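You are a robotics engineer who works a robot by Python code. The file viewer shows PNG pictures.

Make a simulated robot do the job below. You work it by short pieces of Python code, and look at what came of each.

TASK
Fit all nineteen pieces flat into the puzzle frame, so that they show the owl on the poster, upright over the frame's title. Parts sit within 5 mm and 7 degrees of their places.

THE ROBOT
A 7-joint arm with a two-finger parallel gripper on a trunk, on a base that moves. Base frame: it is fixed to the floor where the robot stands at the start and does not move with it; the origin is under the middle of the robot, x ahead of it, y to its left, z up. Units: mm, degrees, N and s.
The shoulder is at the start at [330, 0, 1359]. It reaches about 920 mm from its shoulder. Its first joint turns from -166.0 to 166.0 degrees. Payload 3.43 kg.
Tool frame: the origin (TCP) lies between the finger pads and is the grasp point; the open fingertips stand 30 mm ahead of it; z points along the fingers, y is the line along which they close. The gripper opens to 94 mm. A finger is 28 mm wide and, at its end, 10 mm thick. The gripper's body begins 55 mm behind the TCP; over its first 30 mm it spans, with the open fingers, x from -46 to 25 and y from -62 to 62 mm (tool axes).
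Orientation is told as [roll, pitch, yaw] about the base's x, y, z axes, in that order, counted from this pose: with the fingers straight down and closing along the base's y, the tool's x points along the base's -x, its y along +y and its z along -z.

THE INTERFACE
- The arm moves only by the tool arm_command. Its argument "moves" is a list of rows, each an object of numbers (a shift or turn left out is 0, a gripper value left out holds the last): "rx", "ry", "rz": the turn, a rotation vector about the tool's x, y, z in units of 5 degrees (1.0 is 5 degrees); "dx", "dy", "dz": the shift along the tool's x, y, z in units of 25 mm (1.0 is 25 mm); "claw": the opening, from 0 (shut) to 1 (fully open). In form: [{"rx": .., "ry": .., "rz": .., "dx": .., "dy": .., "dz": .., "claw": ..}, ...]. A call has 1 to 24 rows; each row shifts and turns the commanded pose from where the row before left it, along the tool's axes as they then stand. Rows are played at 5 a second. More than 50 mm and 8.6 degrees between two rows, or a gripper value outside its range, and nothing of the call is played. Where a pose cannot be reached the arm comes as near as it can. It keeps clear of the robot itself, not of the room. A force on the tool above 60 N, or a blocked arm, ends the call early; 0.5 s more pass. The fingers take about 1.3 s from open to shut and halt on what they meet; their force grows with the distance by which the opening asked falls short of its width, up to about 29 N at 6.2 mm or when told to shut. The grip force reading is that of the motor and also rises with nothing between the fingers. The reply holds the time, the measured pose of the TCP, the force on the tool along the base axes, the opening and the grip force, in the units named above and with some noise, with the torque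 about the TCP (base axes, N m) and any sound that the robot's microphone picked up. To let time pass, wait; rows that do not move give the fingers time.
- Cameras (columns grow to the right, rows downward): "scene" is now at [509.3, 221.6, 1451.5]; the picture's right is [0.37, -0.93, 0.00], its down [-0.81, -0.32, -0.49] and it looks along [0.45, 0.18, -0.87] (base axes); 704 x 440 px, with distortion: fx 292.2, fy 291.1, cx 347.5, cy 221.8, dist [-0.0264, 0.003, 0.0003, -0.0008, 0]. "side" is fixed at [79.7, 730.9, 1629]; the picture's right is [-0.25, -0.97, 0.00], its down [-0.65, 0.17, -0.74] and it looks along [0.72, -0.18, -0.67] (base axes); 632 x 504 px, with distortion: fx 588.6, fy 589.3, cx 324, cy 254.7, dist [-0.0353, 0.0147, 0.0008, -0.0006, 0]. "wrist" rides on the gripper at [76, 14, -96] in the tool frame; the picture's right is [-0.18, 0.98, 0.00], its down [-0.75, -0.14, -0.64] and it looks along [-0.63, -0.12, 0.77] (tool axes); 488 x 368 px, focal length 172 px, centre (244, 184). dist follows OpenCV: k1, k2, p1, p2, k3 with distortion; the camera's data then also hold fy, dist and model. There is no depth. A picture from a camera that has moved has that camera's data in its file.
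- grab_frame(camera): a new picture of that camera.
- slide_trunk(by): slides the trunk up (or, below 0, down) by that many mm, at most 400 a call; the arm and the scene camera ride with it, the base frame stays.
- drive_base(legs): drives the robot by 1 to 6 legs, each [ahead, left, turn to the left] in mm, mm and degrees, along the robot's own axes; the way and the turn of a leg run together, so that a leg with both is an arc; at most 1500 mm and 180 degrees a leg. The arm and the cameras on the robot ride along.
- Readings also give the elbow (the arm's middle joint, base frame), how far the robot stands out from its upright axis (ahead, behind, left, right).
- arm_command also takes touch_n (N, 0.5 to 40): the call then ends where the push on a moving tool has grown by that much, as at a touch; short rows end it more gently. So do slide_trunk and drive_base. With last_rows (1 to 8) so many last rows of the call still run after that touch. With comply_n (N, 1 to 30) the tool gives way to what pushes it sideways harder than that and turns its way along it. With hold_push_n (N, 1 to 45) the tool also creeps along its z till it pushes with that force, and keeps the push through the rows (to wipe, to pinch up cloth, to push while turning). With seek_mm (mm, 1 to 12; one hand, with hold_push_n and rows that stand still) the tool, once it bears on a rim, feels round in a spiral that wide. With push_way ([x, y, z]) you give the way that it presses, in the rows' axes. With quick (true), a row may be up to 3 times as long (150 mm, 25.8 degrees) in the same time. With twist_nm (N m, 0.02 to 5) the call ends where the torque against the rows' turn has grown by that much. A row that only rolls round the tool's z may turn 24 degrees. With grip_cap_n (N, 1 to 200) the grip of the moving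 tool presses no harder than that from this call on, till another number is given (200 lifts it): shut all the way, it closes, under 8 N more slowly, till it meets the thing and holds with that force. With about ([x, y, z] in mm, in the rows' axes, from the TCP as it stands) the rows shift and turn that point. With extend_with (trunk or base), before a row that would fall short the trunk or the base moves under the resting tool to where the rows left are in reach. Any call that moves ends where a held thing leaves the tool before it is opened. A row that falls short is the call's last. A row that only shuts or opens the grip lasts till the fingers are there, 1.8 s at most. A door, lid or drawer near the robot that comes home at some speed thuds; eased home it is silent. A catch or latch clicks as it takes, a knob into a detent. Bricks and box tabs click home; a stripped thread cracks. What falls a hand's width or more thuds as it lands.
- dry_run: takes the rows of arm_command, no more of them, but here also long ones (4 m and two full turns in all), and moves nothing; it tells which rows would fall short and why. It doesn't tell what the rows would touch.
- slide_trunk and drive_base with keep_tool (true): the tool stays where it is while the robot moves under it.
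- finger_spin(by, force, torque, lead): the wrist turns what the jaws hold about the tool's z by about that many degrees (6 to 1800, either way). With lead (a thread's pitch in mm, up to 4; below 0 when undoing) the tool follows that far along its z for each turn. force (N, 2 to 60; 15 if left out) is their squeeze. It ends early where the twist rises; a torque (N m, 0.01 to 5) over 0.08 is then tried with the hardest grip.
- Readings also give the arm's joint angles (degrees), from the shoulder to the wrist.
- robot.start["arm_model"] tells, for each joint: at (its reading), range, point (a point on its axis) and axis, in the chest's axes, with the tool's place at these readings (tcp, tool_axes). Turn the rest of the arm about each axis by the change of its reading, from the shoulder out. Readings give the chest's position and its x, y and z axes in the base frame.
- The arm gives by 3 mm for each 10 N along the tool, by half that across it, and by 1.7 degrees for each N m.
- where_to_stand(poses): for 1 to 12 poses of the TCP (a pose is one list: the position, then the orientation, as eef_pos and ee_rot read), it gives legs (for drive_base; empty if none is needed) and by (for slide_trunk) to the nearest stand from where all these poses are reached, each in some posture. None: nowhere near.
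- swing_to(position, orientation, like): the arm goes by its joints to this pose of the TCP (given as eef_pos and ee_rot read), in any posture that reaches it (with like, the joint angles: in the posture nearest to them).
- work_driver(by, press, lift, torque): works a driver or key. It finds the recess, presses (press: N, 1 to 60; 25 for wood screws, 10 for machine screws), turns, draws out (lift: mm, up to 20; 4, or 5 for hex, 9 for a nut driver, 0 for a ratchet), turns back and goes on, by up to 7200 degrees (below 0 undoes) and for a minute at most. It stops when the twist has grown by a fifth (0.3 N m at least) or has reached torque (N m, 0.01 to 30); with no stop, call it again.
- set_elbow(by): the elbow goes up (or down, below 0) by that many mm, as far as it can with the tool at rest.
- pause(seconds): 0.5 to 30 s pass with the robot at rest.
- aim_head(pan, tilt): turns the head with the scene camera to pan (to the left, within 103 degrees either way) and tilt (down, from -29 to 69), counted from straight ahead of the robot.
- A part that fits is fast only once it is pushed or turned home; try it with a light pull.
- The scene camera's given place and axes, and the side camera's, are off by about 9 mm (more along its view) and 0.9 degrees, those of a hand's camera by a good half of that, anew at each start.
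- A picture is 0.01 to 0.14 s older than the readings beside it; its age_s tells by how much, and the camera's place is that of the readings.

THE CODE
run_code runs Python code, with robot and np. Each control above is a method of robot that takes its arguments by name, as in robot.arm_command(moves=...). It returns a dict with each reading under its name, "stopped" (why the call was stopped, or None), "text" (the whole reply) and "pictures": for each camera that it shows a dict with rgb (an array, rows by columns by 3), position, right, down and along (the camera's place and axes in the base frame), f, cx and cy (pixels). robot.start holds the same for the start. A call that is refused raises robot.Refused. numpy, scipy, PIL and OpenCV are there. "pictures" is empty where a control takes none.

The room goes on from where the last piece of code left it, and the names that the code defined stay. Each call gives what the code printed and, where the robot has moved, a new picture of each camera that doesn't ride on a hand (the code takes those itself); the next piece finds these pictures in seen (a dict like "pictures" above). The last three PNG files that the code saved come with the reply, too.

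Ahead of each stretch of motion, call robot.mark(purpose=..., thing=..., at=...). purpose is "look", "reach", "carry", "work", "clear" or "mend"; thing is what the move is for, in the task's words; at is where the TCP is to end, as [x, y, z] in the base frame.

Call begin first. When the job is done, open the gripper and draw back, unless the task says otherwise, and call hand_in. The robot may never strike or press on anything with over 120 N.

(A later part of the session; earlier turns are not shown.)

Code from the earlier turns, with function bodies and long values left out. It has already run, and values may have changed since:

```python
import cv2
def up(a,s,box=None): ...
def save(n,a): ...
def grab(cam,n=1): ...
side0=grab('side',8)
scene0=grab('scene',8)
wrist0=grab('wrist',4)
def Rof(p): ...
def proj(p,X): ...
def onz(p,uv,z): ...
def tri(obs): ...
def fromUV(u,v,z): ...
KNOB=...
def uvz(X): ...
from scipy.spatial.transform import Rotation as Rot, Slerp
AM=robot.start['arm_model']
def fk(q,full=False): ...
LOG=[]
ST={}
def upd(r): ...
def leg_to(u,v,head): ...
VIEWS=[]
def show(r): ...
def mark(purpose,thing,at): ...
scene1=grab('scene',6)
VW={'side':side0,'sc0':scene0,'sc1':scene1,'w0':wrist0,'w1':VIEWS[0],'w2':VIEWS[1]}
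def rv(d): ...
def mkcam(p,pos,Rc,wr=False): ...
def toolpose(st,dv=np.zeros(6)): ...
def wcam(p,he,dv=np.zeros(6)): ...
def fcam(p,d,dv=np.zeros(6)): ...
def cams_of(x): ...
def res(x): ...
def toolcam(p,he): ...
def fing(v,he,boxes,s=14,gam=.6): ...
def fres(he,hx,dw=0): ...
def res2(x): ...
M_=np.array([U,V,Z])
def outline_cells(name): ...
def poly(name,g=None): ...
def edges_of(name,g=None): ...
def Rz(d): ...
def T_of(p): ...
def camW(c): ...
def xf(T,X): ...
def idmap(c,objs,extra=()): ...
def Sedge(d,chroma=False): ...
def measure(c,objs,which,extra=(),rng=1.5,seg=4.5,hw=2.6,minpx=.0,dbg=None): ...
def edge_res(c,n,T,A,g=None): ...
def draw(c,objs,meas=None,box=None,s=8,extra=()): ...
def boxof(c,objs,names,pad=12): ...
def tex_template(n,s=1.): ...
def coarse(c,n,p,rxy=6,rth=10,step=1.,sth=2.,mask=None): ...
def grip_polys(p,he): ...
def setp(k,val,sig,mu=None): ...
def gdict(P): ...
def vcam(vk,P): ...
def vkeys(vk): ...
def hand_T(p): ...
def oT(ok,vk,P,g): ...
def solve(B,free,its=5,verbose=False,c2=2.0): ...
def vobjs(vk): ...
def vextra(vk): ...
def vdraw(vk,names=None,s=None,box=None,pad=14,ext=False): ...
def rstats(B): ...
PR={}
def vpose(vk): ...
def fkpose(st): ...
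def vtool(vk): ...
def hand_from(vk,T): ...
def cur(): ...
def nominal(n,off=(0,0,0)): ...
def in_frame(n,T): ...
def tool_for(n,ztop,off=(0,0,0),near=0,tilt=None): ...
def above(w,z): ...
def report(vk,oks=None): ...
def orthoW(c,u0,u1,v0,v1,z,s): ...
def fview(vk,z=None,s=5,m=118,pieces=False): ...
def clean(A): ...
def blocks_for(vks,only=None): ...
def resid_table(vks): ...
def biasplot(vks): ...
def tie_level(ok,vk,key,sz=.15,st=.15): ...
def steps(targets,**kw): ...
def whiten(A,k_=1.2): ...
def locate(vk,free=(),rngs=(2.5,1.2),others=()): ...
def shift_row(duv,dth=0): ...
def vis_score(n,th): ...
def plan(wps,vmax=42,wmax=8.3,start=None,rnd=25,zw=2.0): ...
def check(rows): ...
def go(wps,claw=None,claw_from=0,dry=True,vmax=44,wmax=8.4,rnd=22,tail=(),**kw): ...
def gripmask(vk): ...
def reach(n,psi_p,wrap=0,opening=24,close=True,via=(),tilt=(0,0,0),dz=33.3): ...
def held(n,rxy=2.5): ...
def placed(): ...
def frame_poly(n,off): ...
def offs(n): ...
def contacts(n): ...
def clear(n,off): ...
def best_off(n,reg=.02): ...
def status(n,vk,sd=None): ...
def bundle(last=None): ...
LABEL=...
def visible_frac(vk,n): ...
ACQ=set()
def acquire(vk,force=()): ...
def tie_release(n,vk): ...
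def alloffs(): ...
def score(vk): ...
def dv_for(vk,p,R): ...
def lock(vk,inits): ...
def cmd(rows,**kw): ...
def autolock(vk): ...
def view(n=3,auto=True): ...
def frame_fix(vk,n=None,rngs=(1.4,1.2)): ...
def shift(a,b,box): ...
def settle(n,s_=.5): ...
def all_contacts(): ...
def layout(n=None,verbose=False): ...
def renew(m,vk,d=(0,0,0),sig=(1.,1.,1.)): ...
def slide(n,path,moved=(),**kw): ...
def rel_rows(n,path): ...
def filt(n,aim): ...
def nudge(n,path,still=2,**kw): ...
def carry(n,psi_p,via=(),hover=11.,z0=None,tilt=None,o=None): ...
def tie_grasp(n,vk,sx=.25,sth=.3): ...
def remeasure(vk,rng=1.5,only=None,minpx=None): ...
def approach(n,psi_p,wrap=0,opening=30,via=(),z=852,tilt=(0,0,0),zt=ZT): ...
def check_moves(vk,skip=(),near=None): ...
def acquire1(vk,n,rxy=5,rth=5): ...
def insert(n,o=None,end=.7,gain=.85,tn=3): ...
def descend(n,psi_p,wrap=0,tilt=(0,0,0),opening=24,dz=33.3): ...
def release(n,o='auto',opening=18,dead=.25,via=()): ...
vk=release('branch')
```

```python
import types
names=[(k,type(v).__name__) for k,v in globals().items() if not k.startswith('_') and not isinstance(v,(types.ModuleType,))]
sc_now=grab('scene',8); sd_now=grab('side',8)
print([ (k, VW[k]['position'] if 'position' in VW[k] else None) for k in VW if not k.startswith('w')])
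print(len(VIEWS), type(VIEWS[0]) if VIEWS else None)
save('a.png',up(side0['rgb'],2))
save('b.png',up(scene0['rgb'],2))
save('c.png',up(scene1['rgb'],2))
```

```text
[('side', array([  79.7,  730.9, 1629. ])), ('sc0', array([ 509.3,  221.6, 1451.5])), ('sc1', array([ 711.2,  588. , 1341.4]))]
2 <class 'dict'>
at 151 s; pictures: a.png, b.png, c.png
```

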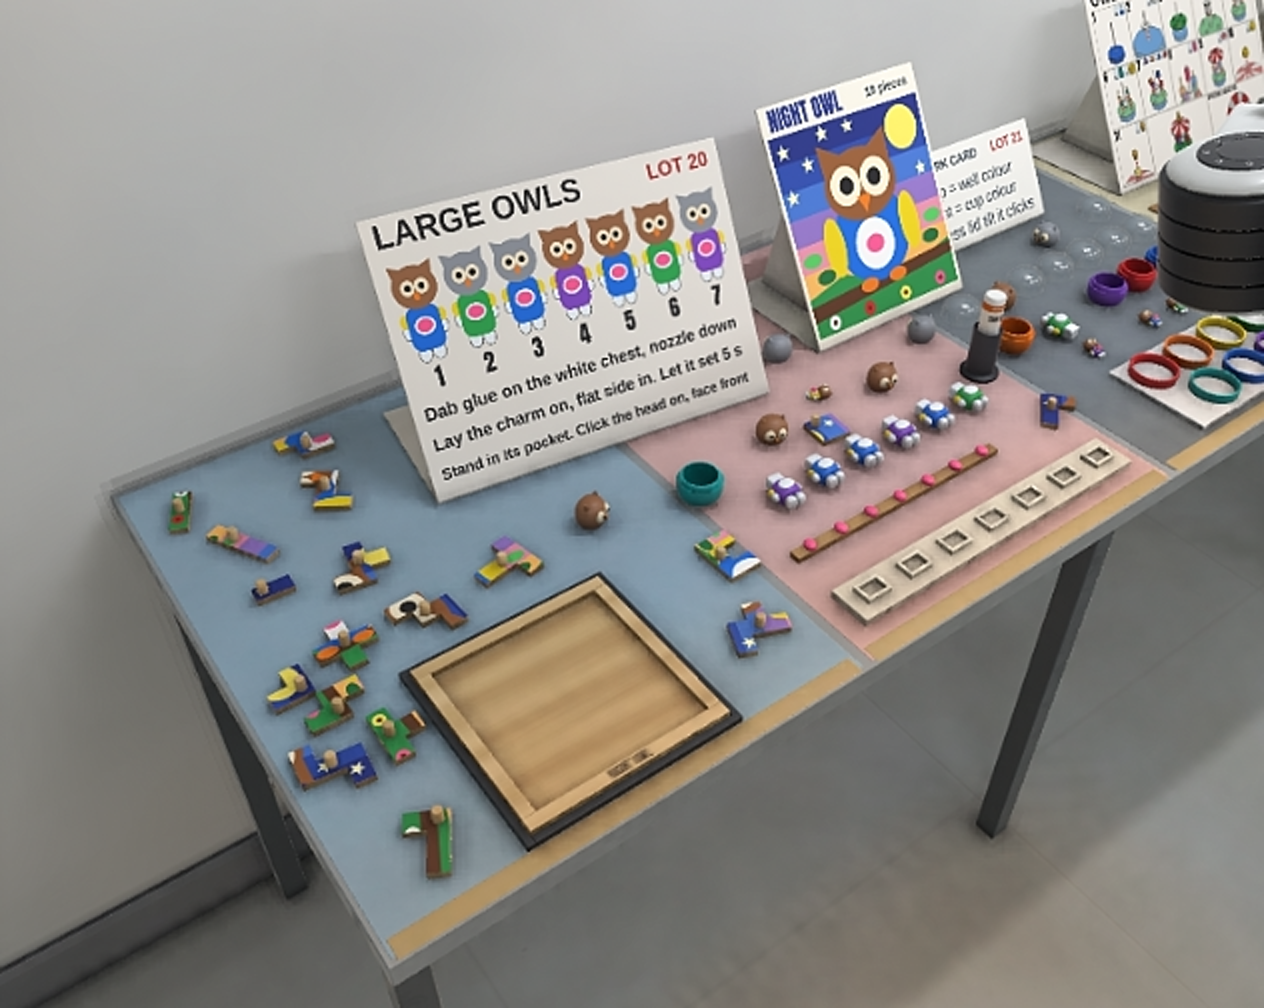

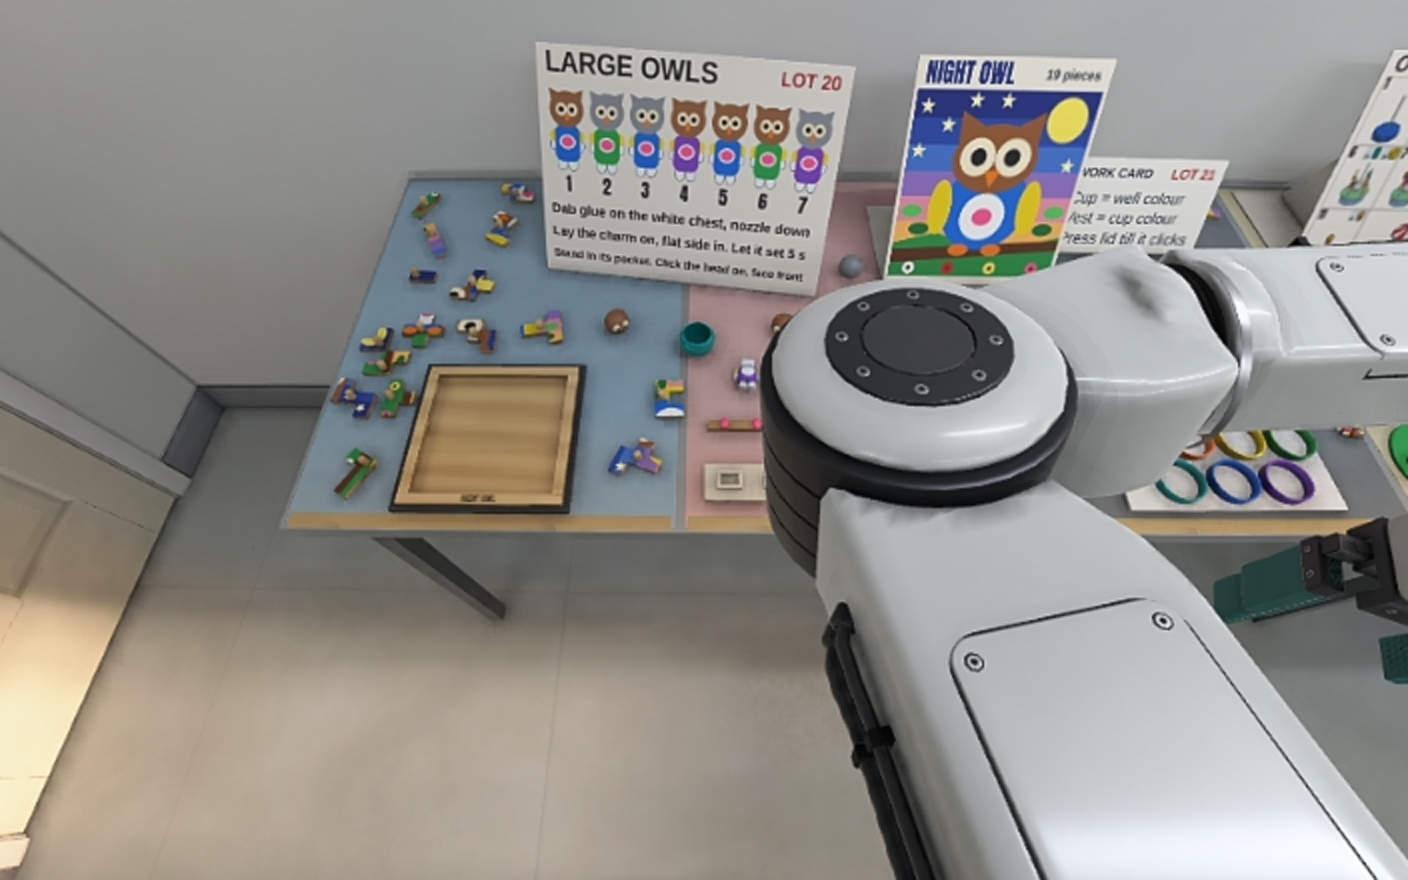

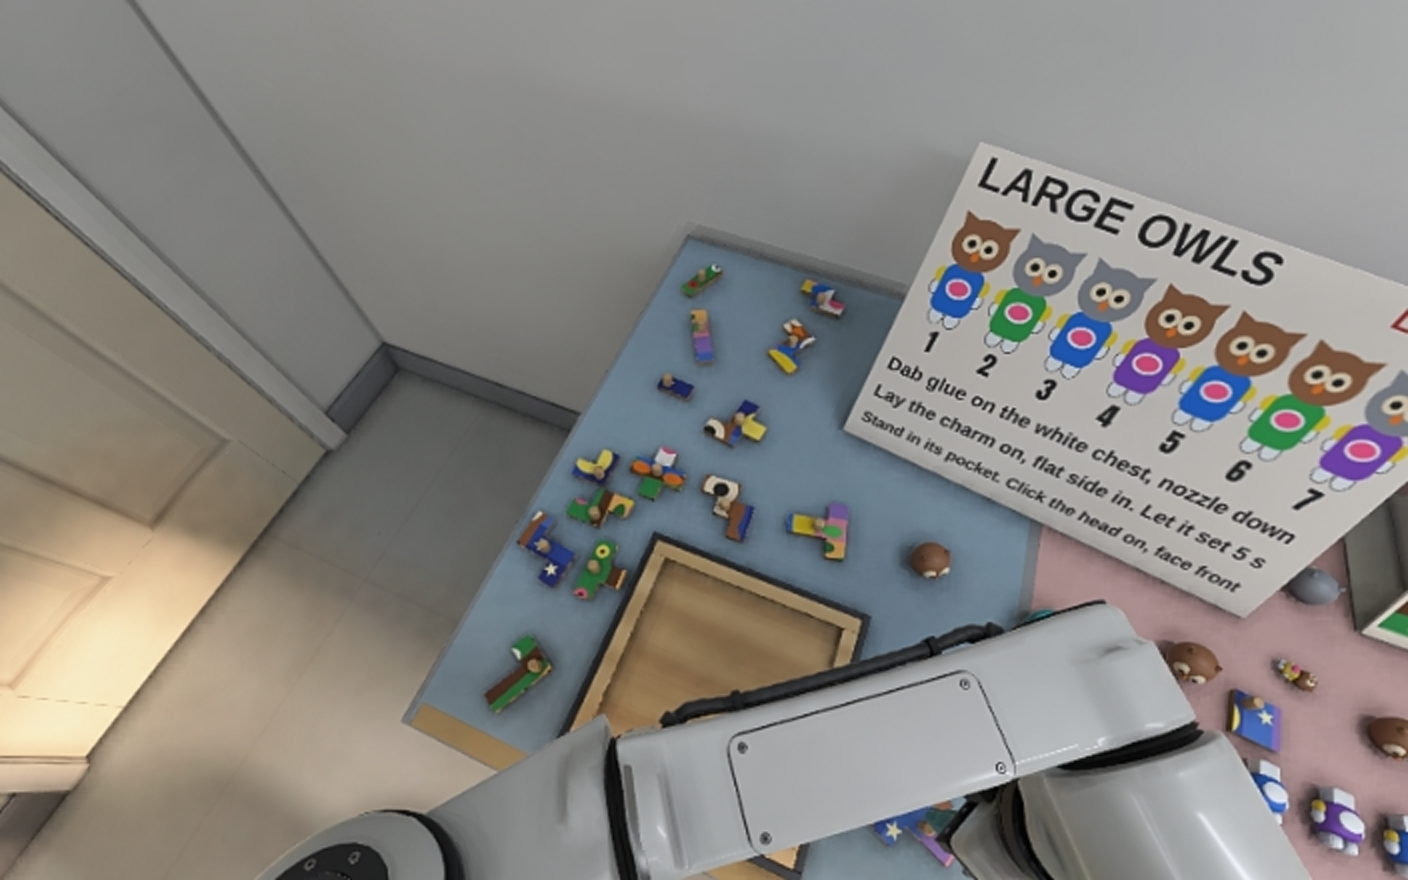

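```python
cS=vcam('side',PR); c0=vcam('sc0',PR); c1=vcam('sc1',PR)
print(cS['position'],c0['position'],c1['position'])
h=lambda *p:(np.array(p,float)-.5)/2
def T2(*obs): 
    X,r=tri([(c,h(*p)) for c,p in obs]); return np.round(X,0),r
print('floor corner',onz(c1,[h(397,370)],0),onz(c0,[h(222,407)],0), T2((c1,(397,370)),(c0,(222,407))))
print('skirt top corner',T2((c1,(385,343)),(c0,(197,385))))
print('floor line',onz(c1,[h(570,430)],0),onz(c0,[h(320,409)],0))
print('table far-left corner',T2((c1,(689,235)),(c0,(409,178)),(cS,(112,495))))
print('big card TL',T2((c1,(981,143)),(c0,(536,41)),(cS,(358,220))))
print('big card BL',T2((c1,(844,430)),(c0,(547,269)),(cS,(438,500))))
print('big card TR',T2((c0,(856,67)),(cS,(714,138))))
print('big card BR',T2((c1,(1245,617)),(c0,(816,295)),(cS,(770,394))))
print('poster TL',T2((c0,(920,55)),(cS,(756,109))),'TR',T2((c0,(1117,58)),(cS,(911,62))))
print('work card TR',T2((c0,(1229,160)),(cS,(1026,119))),'BR',onz(cS,[h(1044,214)],778))
print('P',onz(c0,[h(1213,212)],786))
print('tall card TL', onz(c0,[h(1394,52)],1040),'BL',onz(cS,[h(1120,192)],778),'base',onz(cS,[h(1034,143),h(1066,135)],780),onz(c0,[h(1285,200)],780))
save('a.png',up(scene0['rgb'],8,(540,60,704,160)))
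save('b.png',up(side0['rgb'],8,(470,20,632,130)))
```

```text
[-641.22  349.84 1620.3 ] [ -24.69  555.95 1453.44] [-291.12  876.16 1343.67]
floor corner [[-1453.25  1463.06     0.  ]] [[-1453.12  1471.47     0.  ]] (array([-1417.,  1447.,    39.]), [array([0.4, 0.1]), array([-0.4,  0.1])])
skirt top corner (array([-1449.,  1478.,   107.]), [array([-0.5, -0.1]), array([ 0.5, -0.1])])
floor line [[-900.71 1473.11    0.  ]] [[-1150.43  1465.47     0.  ]]
table far-left corner (array([-544., 1466.,  779.]), [array([-0.2, -0.1]), array([0.2, 0.1]), array([ 0. , -0.2])])
big card TL (array([-242., 1385., 1045.]), [array([ 0.7, -1.1]), array([-0.1,  0.2]), array([0.2, 0.7])])
big card BL (array([-265., 1238.,  786.]), [array([-0.5, -0.1]), array([ 0.1, -0.7]), array([0.6, 0.7])])
big card TR (array([ 172., 1330., 1043.]), [array([-0.,  0.]), array([-0., -0.])])
big card BR (array([ 153., 1185.,  780.]), [array([-0.1,  0.1]), array([0.1, 0.7]), array([-0.5, -0.9])])
poster TL (array([ 258., 1359., 1045.]), [array([ 0.1, -0.3]), array([0. , 0.3])]) TR (array([ 514., 1355., 1046.]), [array([-0.1,  0.2]), array([-0. , -0.2])])
work card TR (array([ 761., 1340.,  914.]), [array([-0.2,  0.4]), array([-0.1, -0.4])]) BR [[ 783.56 1287.05  778.  ]]
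P [[ 856.13 1384.67  786.  ]]
tall card TL [[ 924.76 1404.23 1040.  ]] BL [[ 937.54 1264.86  778.  ]] base [[ 961.59 1455.04  780.  ]
 [1030.51 1444.27  780.  ]] [[1011.69 1427.9   780.  ]]
at 151 s; pictures: a.png, b.png
```

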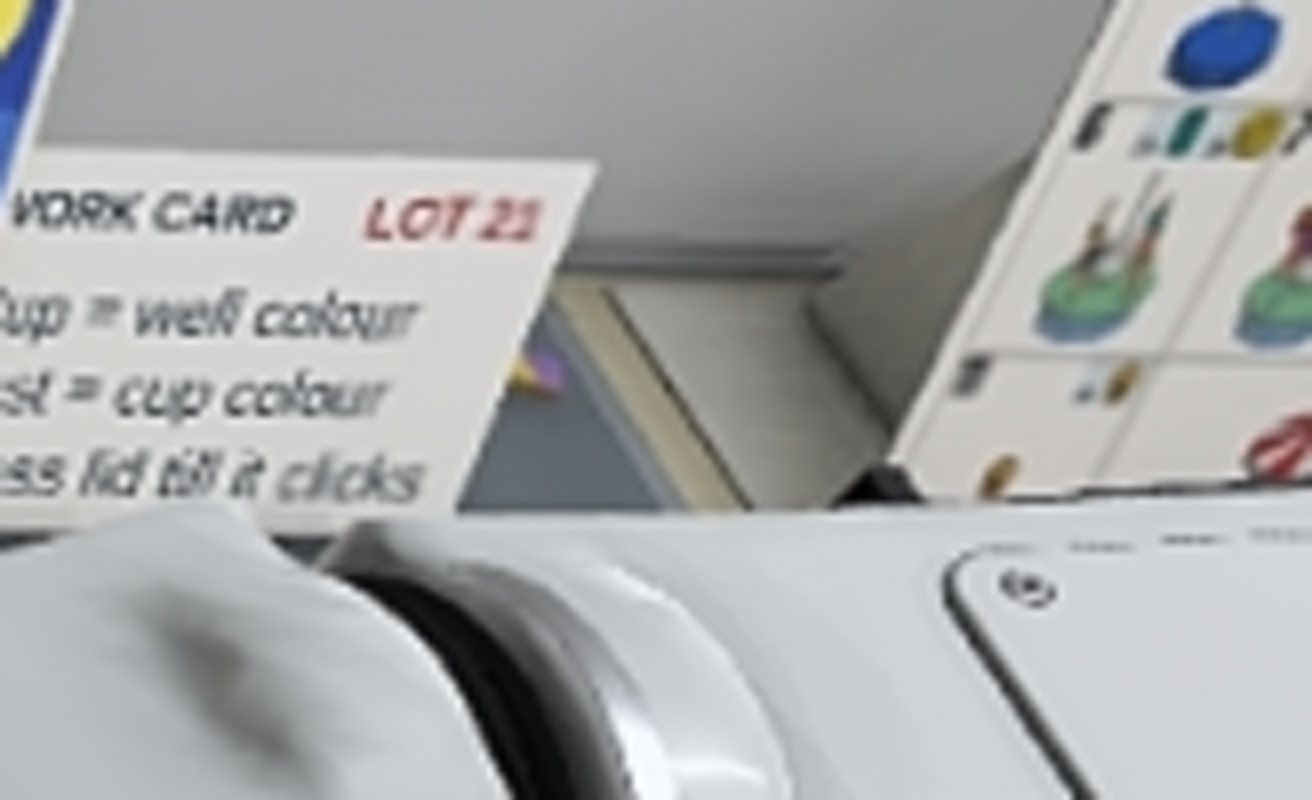

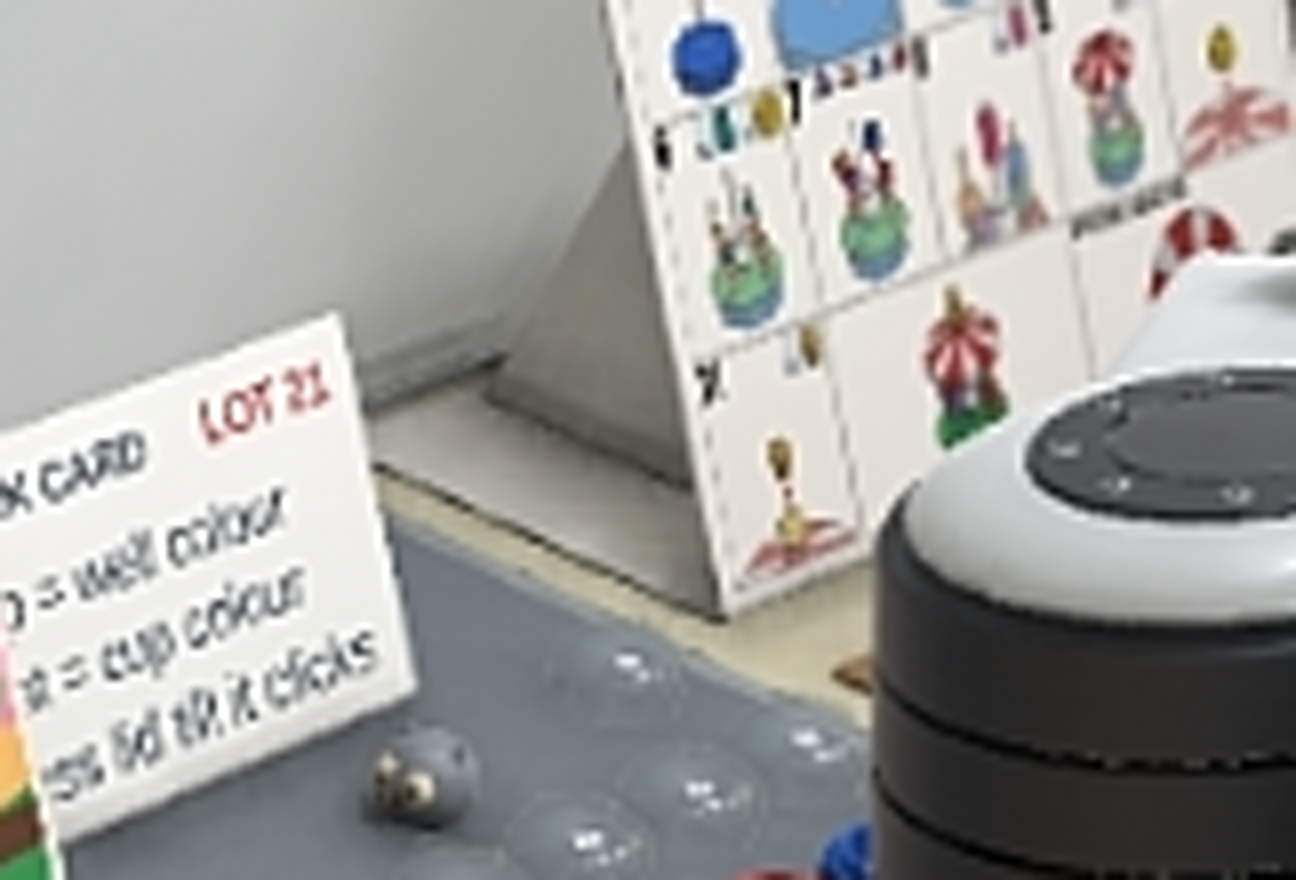

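```python
def links(q,chest=None,axes=None):
    chest=np.array(ST['chest position'] if chest is None else chest,float); Ac=np.array(ST['chest axes'] if axes is None else axes,float).T
    R=np.eye(3); t=np.zeros(3); out=[]
    for i in range(7):
        p=np.array(AM['point'][i]); a=np.array(AM['axis'][i]); a=a/np.linalg.norm(a)
        out.append((M_@(chest+Ac@(R@p+t)),M_@Ac@R@a))
        Ri=Rot.from_rotvec(a*np.radians(q[i]-AM['at'][i])).as_matrix()
        t=R@(p-Ri@p)+t; R=R@Ri
    return out,M_@(chest+Ac@(R@np.array(AM['tcp'])+t)),M_@Ac@R@np.array(AM['tool_axes']).T
L_,tcp_,Rt_=links(ST['joint angles'])
for p,a in L_: print(p,a)
print(tcp_,uvz(ST['eef_pos']))
cN=camW(fcam(sc_now,PR['scene'])); cD=dict(cS); cD['rgb']=sd_now['rgb']
def circ(c,a,r,n=40):
    a=a/np.linalg.norm(a); e=np.cross(a,[.3,.5,.8]); e/=np.linalg.norm(e); f=np.cross(a,e); t=np.linspace(0,2*np.pi,n)
    return c+r*(np.outer(np.cos(t),e)+np.outer(np.sin(t),f))
def drawl(c,lines,s=3,box=None,cols=None):
    im=np.ascontiguousarray(up(c['rgb'],s,box)); o=np.array(box[:2]) if box else np.zeros(2)
    for i,l in enumerate(lines):
        q=(proj(c,l)-o+.5)*s-.5; col=(255,0,0) if cols is None else cols[i]
        cv2.polylines(im,[np.round(q*8).astype(np.int32)],False,col,1,cv2.LINE_AA,3)
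    return im
w6,a6=L_[5]; a5=L_[4][1]
lines=[np.array([L_[i][0] for i in range(7)]+[tcp_]),np.array([w6-a6*150,w6+a6*150])]+[circ(w6+a6*d,a6,50) for d in(-100,-50,0,50,100)]
cols=[(255,0,0),(255,255,0),(0,0,255),(0,255,255),(255,255,255),(255,128,0),(255,0,255)]
save('a.png',drawl(cN,lines,4,(100,240,420,440),cols)); save('b.png',drawl(cD,lines,4,(160,220,460,470),cols))
```

```text
[ -62.32  699.42 1351.6 ] [ 0.  0. -1.]
[ -62.29  699.43 1251.6 ] [-0.44  0.9   0.  ]
[-159.42  651.38 1226.2 ] [-0.87 -0.43 -0.23]
[-397.83  571.5  1151.06] [ 0.38 -0.29 -0.88]
[-435.4   665.33 1103.53] [-0.03  0.94 -0.33]
[-376.71  878.38 1030.02] [ 1.    0.03 -0.  ]
[-376.9   878.46  960.02] [-0.  0. -1.]
[-377.26  878.6   825.02] [-377.   878.2  824.9]
at 151 s; pictures: a.png, b.png
```

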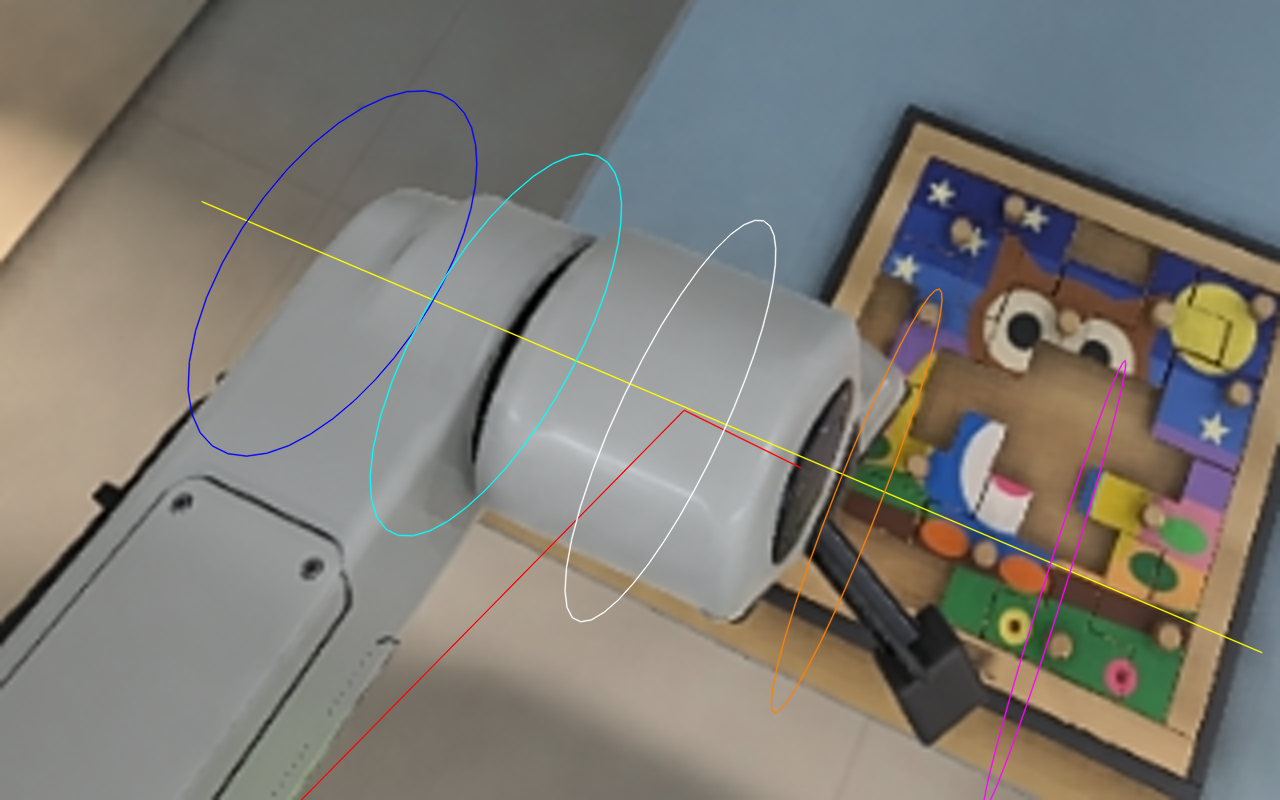

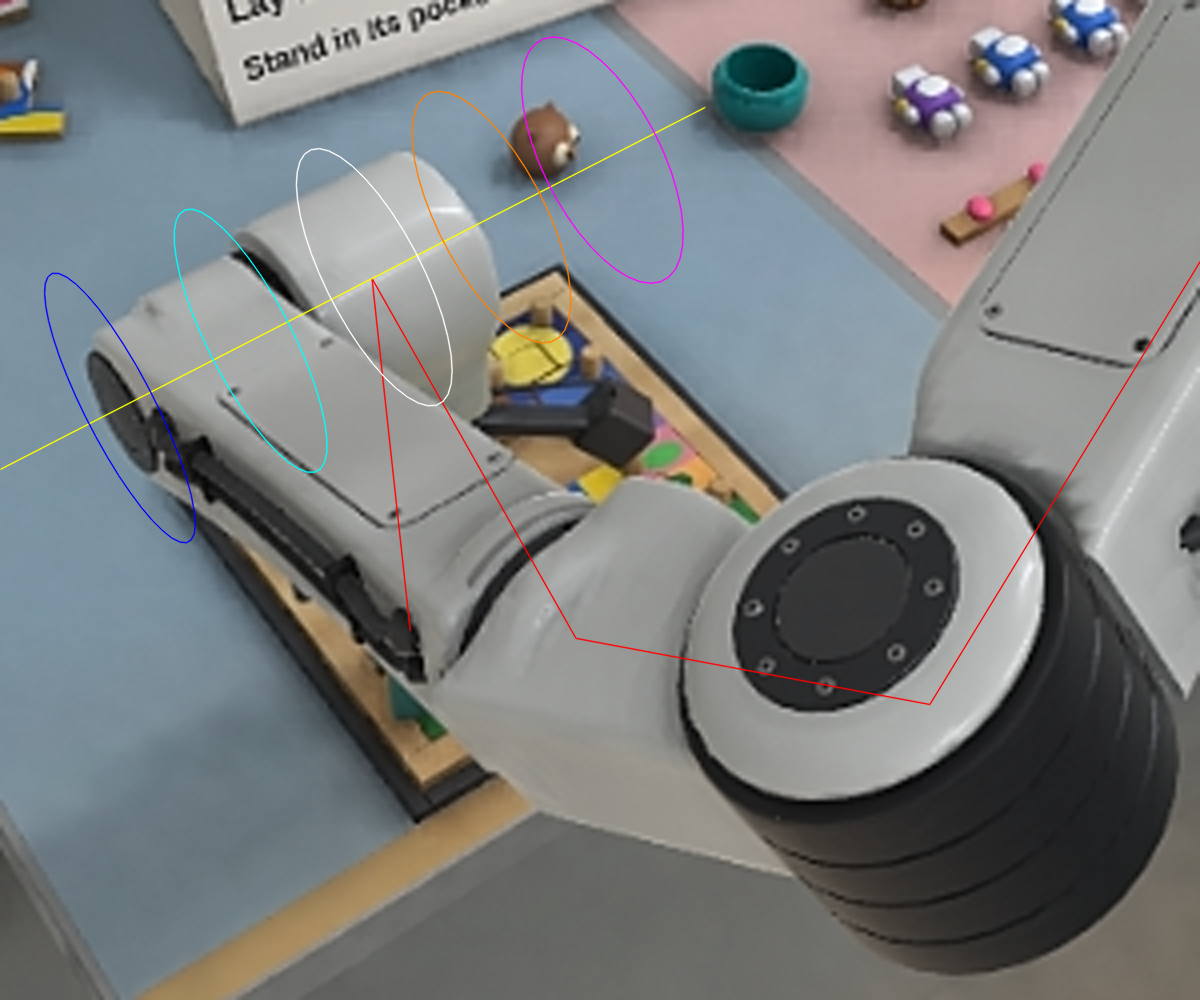

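```python
qn=np.array(ST['joint angles'],float)
for q4 in (2,10,20,30,40,60,90,110,120,130,135,140,147):
    q=qn.copy(); q[3]=q4; _,_,pts=fk(q,True); print(q4,round(np.linalg.norm(pts[5]-pts[1])),end='; ')
print()
rem=['dom','strip','beak','red','chest']
for n in rem: print(n,PR[n+'@t'],KNOB[n],nominal(n,(0,0,0)), n in ACQ)
print('P',nominal('P',(0,0,0)))
W=[np.r_[PR[n+'@t'][:2],1025] for n in rem]+[np.r_[nominal(n,(0,0,0))[:2],1030] for n in rem+['P']]
res=[]
for us in range(-620,101,20):
  for vs in range(640,901,20):
    for zs in range(1100,1421,20):
        d=np.linalg.norm(np.array(W)-[us,vs,zs],axis=1); res.append((us,vs,zs,d[:5].max(),d[5:].min()))
res=np.array(res)
for vs in range(720,901,20):
    r_=res[(res[:,1]==vs)&(res[:,3]<=690)]
    if len(r_):
        for side_,mm in(('L',r_[:,0]<-330),('R',r_[:,0]>=-330)):
            if mm.any(): b_=r_[mm][r_[mm][:,4].argmax()]; print(side_,b_)
# base outline from the wrist picture w63
c63=vcam('w63',PR); save('a.png',up(VW['w63']['rgb'],2))
```

```text
2 703; 10 701; 20 694; 30 682; 40 665; 60 615; 90 506; 110 414; 120 364; 130 311; 135 283; 140 255; 147 216; 
dom [-469.41 1223.26   -2.89] (0, 4) [-297.52 1018.81   -0.05] True
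strip [-464.27 1312.81 -151.42] (5, 0) [-377.6   918.88   -0.05] True
beak [-353.18 1330.38   57.38] (4, 3) [-317.59  938.83   -0.05] True
red [-497.01 1390.78 -112.1 ] (8, 2) [-337.65  858.84   -0.05] False
chest [-343.1  1409.52  176.09] (5, 5) [-277.6   918.79   -0.05] False
P [-257.59  938.78   -0.05]
L [-480.    740.   1120.    689.94  206.12]
R [-320.    740.   1160.    687.8   177.02]
L [-560.    760.   1100.    688.87  251.82]
R [-320.    760.   1240.    689.52  232.77]
L [-460.    780.   1280.    689.19  289.28]
R [-320.    780.   1280.    685.13  262.73]
L [-400.    800.   1340.    688.46  321.64]
R [-300.   800.  1320.   689.1  298.3]
L [-380.    820.   1380.    689.14  354.69]
R [-320.    820.   1360.    685.09  332.75]
L [-440.    840.   1400.    688.74  383.43]
R [-320.    840.   1400.    689.43  370.9 ]
L [-460.    860.   1420.    686.78  402.93]
R [-320.   860.  1420.   684.9  390.4]
L [-540.    880.   1420.    689.34  424.25]
R [-300.    880.   1420.    675.08  392.38]
L [-580.    900.   1420.    686.84  439.8 ]
R [-220.    900.   1420.    688.2   393.72]
at 151 s; pictures: a.png
```

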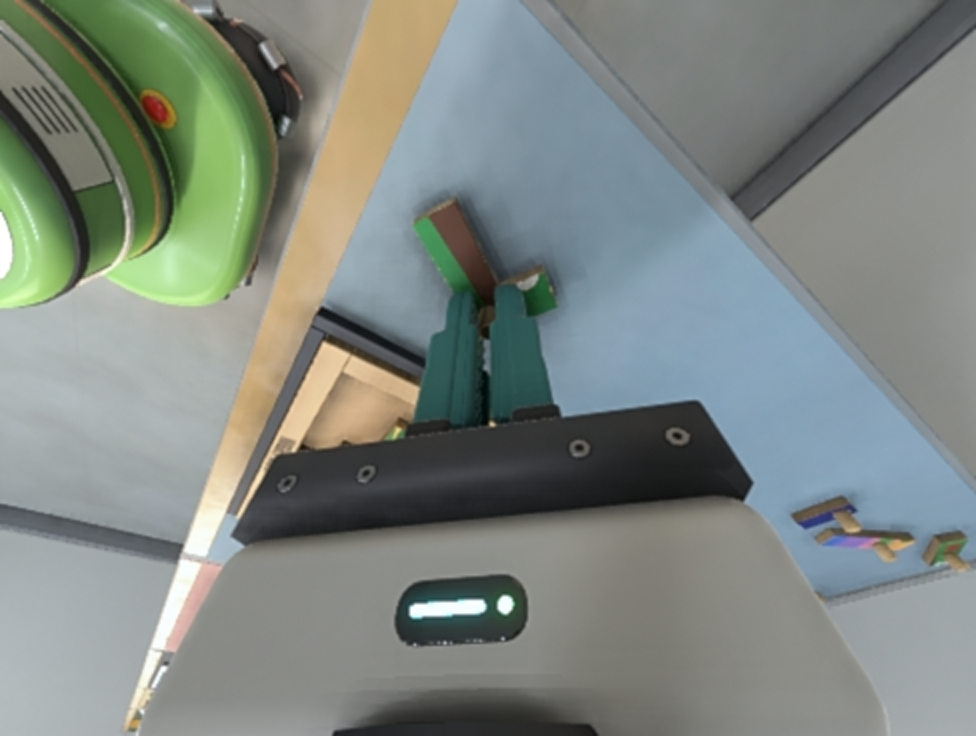

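```python
print('cam',c63['position'])
for nm_,px in dict(wheel=(302,95),wheel2=(290,130),wheel3=(262,25),wheel4=(225,0),shellL=(255,80),shellF=(279,170),shellF2=(258,255),shellR=(205,305),trunk=(173,180),trunk2=(130,205),trunk3=(88,235)).items():
    print(nm_,[np.round(onz(c63,[h(*px)],z_)[0,:2]).tolist() for z_ in (50,100,200,300,450,600,750)])
# legs
print('leg L foot',onz(c0,[h(503,618),h(507,607),h(495,612)],0))
print('leg M foot',onz(cS,[h(993,838),h(976,824),h(1003,826)],0))
print('leg LB foot',onz(cS,[h(290,897),h(308,887)],0))
print('table front-left corner',T2((c1,(402,720)),(c0,(281,529)),(cS,(388,990))))
for L in LOG[:6]: print(L.get('time'),L.get('stands out'),L.get('robot x, y, heading'))
print(min(L['stands out'][0] for L in LOG if 'stands out' in L),min(L['stands out'][2] for L in LOG if 'stands out' in L),min(L['stands out'][3] for L in LOG if 'stands out' in L),min(L['stands out'][1] for L in LOG if 'stands out' in L))
print(robot.start['stands out'])
```

```text
cam [-522.94  843.75  923.  ]
wheel [[-290.0, 555.0], [-303.0, 572.0], [-330.0, 605.0], [-356.0, 638.0], [-396.0, 688.0], [-437.0, 737.0], [-477.0, 787.0]]
wheel2 [[-217.0, 552.0], [-234.0, 569.0], [-269.0, 602.0], [-304.0, 636.0], [-357.0, 686.0], [-410.0, 736.0], [-462.0, 786.0]]
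wheel3 [[-348.0, 467.0], [-358.0, 489.0], [-378.0, 532.0], [-398.0, 575.0], [-428.0, 640.0], [-458.0, 704.0], [-488.0, 769.0]]
wheel4 [[-344.0, 407.0], [-354.0, 432.0], [-375.0, 482.0], [-395.0, 532.0], [-426.0, 607.0], [-457.0, 682.0], [-487.0, 757.0]]
shellL [[-260.0, 474.0], [-275.0, 495.0], [-305.0, 538.0], [-335.0, 580.0], [-380.0, 643.0], [-426.0, 707.0], [-471.0, 770.0]]
shellF [[-126.0, 553.0], [-149.0, 569.0], [-195.0, 603.0], [-240.0, 636.0], [-308.0, 686.0], [-376.0, 736.0], [-444.0, 786.0]]
shellF2 [[107.0, 559.0], [71.0, 576.0], [-1.0, 608.0], [-73.0, 641.0], [-182.0, 690.0], [-290.0, 738.0], [-398.0, 787.0]]
shellR [[351.0, 469.0], [301.0, 491.0], [201.0, 533.0], [101.0, 576.0], [-49.0, 641.0], [-199.0, 705.0], [-350.0, 770.0]]
trunk [[34.0, 361.0], [2.0, 389.0], [-62.0, 444.0], [-126.0, 500.0], [-221.0, 582.0], [-317.0, 665.0], [-413.0, 748.0]]
trunk2 [[154.0, 284.0], [115.0, 316.0], [38.0, 380.0], [-40.0, 444.0], [-156.0, 540.0], [-272.0, 637.0], [-389.0, 733.0]]
trunk3 [[299.0, 200.0], [252.0, 237.0], [158.0, 311.0], [64.0, 385.0], [-77.0, 495.0], [-219.0, 606.0], [-360.0, 716.0]]
leg L foot [[-502.17  862.73    0.  ]
 [-496.62  889.64    0.  ]
 [-524.33  877.06    0.  ]]
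leg M foot [[407.95 854.27   0.  ]
 [405.54 887.82   0.  ]
 [437.52 859.59   0.  ]]
leg LB foot [[-528.88 1413.19    0.  ]
 [-499.73 1412.76    0.  ]]
table front-left corner (array([-554.,  805.,  759.]), [array([ 0.2, -0.1]), array([0.1, 2. ]), array([-1.9, -2.6])])
0.0 [830.0, 450.0, 290.0, 290.0] [-1.7, -1.8, 0.1]
3.7 [830.0, 450.0, 342.0, 321.0] [320.7, 191.9, 21.7]
5.6 [830.0, 450.0, 342.0, 322.0] [320.5, 191.7, 21.7]
7.9 [654.0, 450.0, 397.0, 322.0] [320.5, 191.7, 21.7]
9.1 [627.0, 450.0, 400.0, 322.0] [320.5, 191.7, 21.7]
10.0 [628.0, 450.0, 400.0, 322.0] [320.5, 191.7, 21.7]
552.0 290.0 290.0 450.0
[830.0, 450.0, 290.0, 290.0]
at 151 s; pictures: none, as the robot has not moved
```

```python
def floorimg(c,s=.3):
    im=np.ascontiguousarray(orthoW(c,-1000,1600,-200,1100,0,s))
    def px(u,v): return (int((u+1000)*s),int((1100-v)*s))
    for (u,v,col) in((880,500,(255,0,0)),(-330,510,(0,0,255))): cv2.rectangle(im,px(u-290,v+250),px(u+290,v-450),col,1)
    return im
cands=[]
for k_ in VW:
    c=vcam(k_,PR); sc_=[]
    for X_ in([1100,400,0],[1100,100,0],[-600,300,0],[-600,100,0]):
        z_=((np.array(X_)-c['position'])@Rof(c).T)[2]; q_=proj(c,np.array([X_],float))[0]; H_,W_=c['rgb'].shape[:2]
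        sc_.append(int(z_>0 and 0<q_[0]<W_ and 0<q_[1]<H_ and (not k_.startswith('w') or q_[1]<200)))
    if any(sc_): cands.append((k_,sc_))
print(cands)
ks=['side']+[k_ for k_,s_ in cands if s_[0]][:3]+[k_ for k_,s_ in cands if s_[2] and k_.startswith('w')][:2]
print(ks)
ims_=[floorimg(vcam(k_,PR)) for k_ in ks]
while len(ims_)%2: ims_.append(ims_[0]*0)
save('a.png',np.vstack([np.hstack(ims_[i:i+2]) for i in range(0,len(ims_),2)]))
save('b.png',up(wrist0['rgb'],2))
```

```text
[('sc0', [1, 0, 0, 0]), ('w0', [1, 1, 0, 0]), ('w2', [0, 0, 1, 1]), ('w3', [0, 0, 1, 1]), ('w4', [0, 0, 1, 1]), ('w9', [1, 0, 0, 0]), ('w14', [0, 0, 1, 1]), ('w15', [0, 0, 1, 1]), ('w16', [0, 0, 1, 1]), ('w17', [0, 0, 1, 1]), ('w18', [0, 0, 1, 1]), ('w19', [0, 1, 0, 0]), ('w20', [0, 1, 0, 0]), ('w21', [0, 1, 0, 0]), ('w22', [0, 1, 0, 0]), ('w23', [0, 1, 0, 0]), ('w24', [0, 1, 0, 0]), ('w25', [0, 1, 0, 0]), ('w26', [0, 1, 0, 0]), ('w32', [0, 0, 1, 1]), ('w33', [1, 0, 0, 0]), ('w34', [1, 0, 0, 0]), ('w35', [1, 0, 0, 0]), ('w55', [0, 0, 1, 1]), ('w63', [0, 1, 0, 0]), ('w64', [0, 0, 1, 1]), ('w65', [0, 0, 1, 1]), ('w66', [0, 0, 1, 1])]
['side', 'sc0', 'w0', 'w9', 'w2', 'w3']
at 151 s; pictures: a.png, b.png
```

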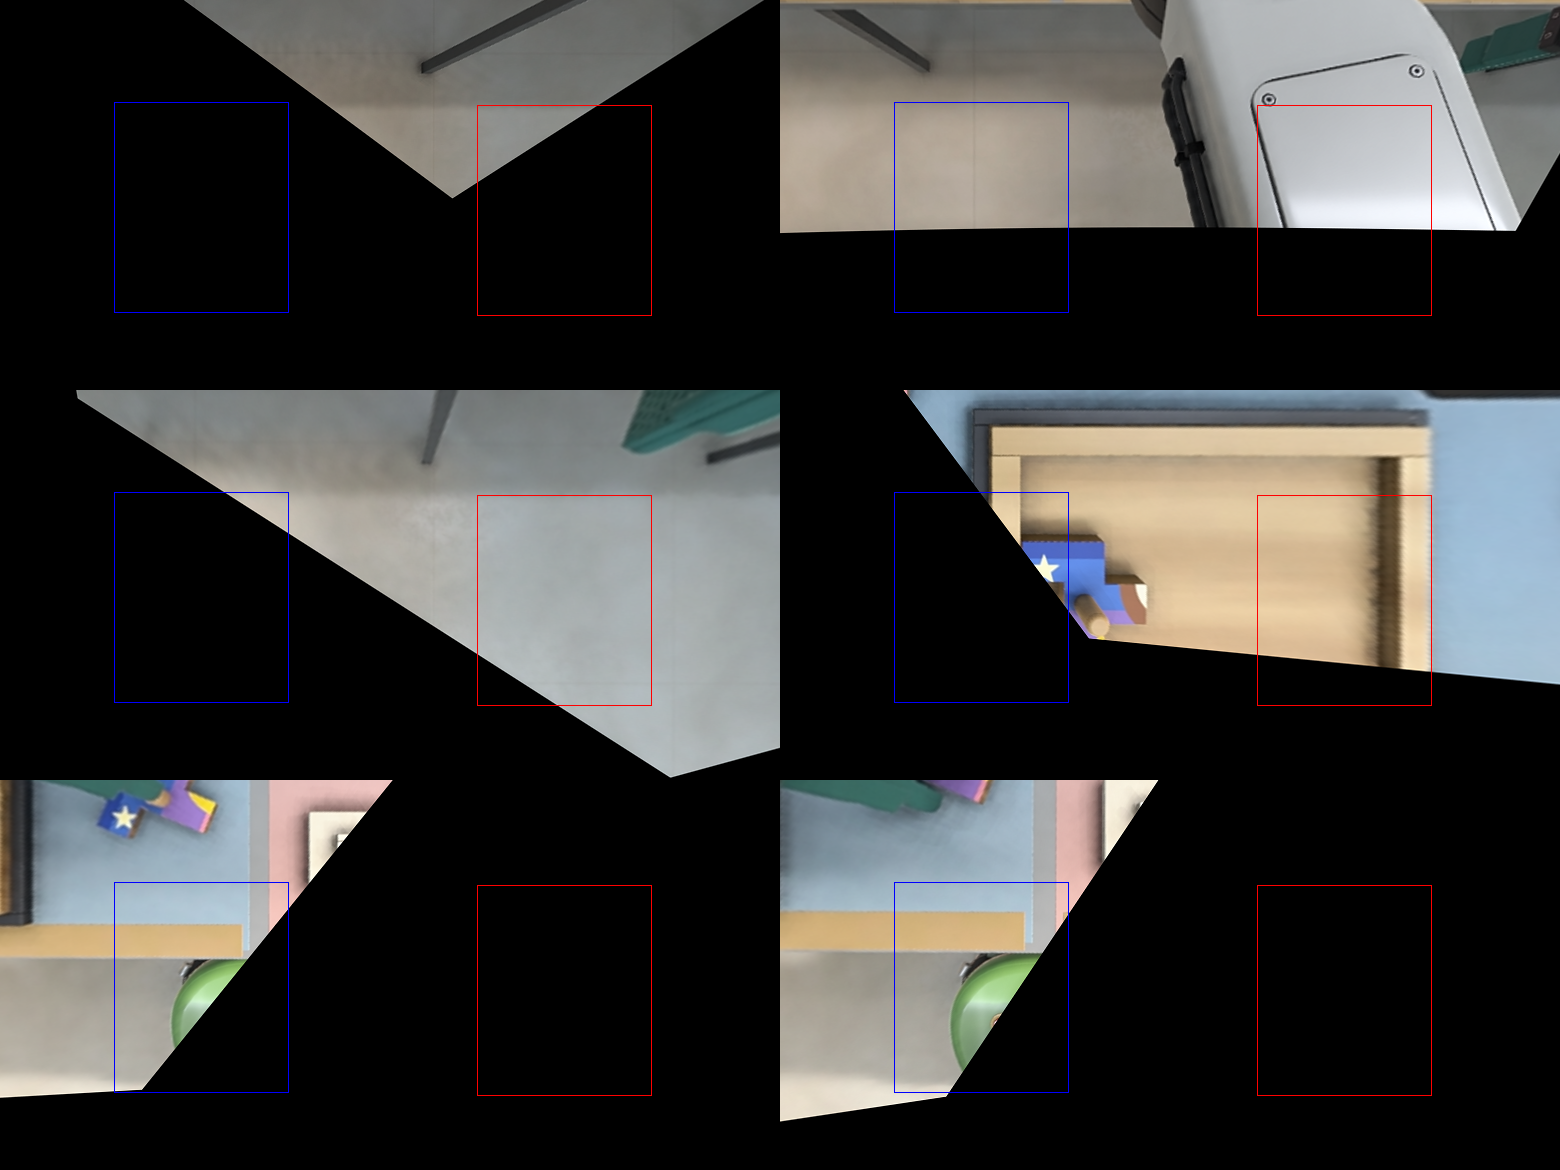

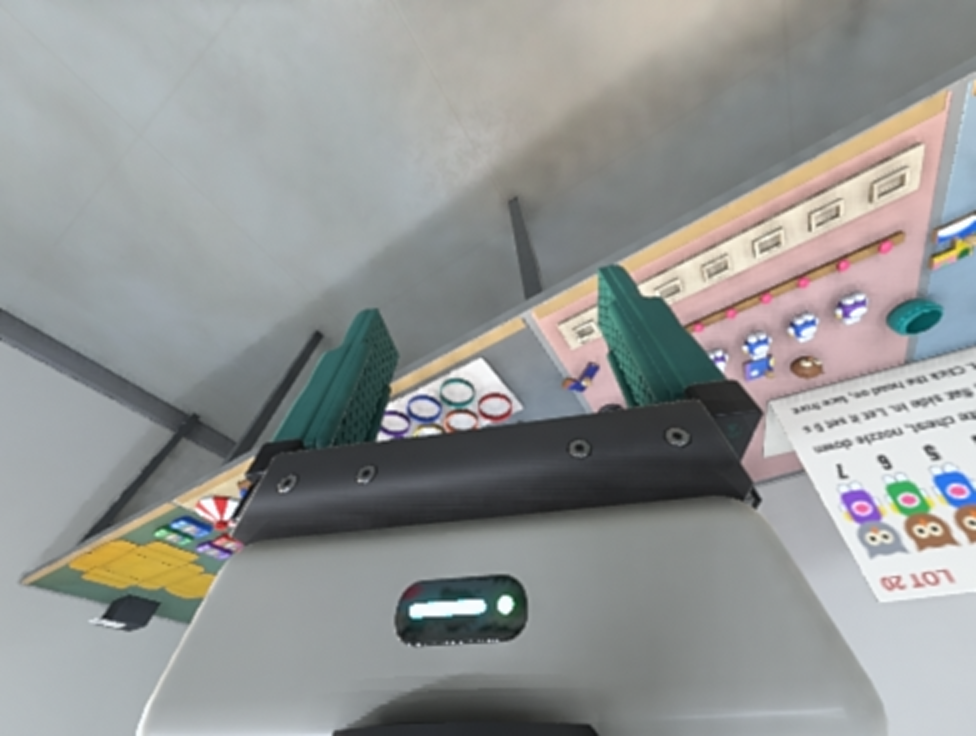

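```python
print(LABEL)
mark('clear','puzzle piece: '+LABEL['branch'],np.array(ST['eef_pos'])+[0,0,110])
r=upd(robot.slide_trunk(by=110)); show(r)
mark('reach','puzzle piece: '+LABEL.get('P','right wing'),fromUV(830,1390,819))
leg=leg_to(870,510,21.6); print(leg)
r=upd(robot.drive_base(legs=[leg])); show(r); print(r['stopped'],r['robot x, y, heading'],uvz(r['chest position']),r['stands out'])
scP=grab('scene',8); scP['st']=dict(ST)
save('a.png',up(scP['rgb'],2))
```

```text
{'red': 'red flower', 'branch': 'left end of the branch', 'feet': 'feet', 'flow': 'yellow flower', 'leaf': 'bottom right corner', 'T': 'right wing', 'strip': 'left edge strip', 'U': 'left of the belly', 'beak': 'beak', 'chest': 'chest', 'starL': 'left star', 'stars': 'top left corner', 'dom': 'top edge', 'L': 'top edge and left ear', 'eyeL': 'left eye', 'eyeR': 'right eye', 'moon': 'moon', 'sq': 'right star', 'P': 'right cheek'}
t 153.1 uvz [-377.12  877.87  934.1 ] rot [0.0, -0.1, 96.9] F [-0.2, 0.1, -0.6] w 18.2 0.0 q [-115.9, 77.2, 115.8, 108.0, -68.5, -70.4, -74.1] elb [-399.   568.9 1264.5]   []
[140.62532365713614, -930.3774242722068, -0.09999999999999787]
t 158.0 uvz [ 555.82 1022.17  935.1 ] rot [0.0, -0.2, 96.5] F [0.0, 0.4, 0.3] w 18.2 0.1 q [-115.9, 77.2, 115.8, 108.1, -68.6, -70.4, -74.1] elb [ 533.9  716.3 1264.3]   []
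None [795.0, -615.2, 21.4] [ 868.6  840.4 1360.8] [563.0, 450.0, 439.0, 329.0]
at 158 s; pictures: scene, side, a.png
```

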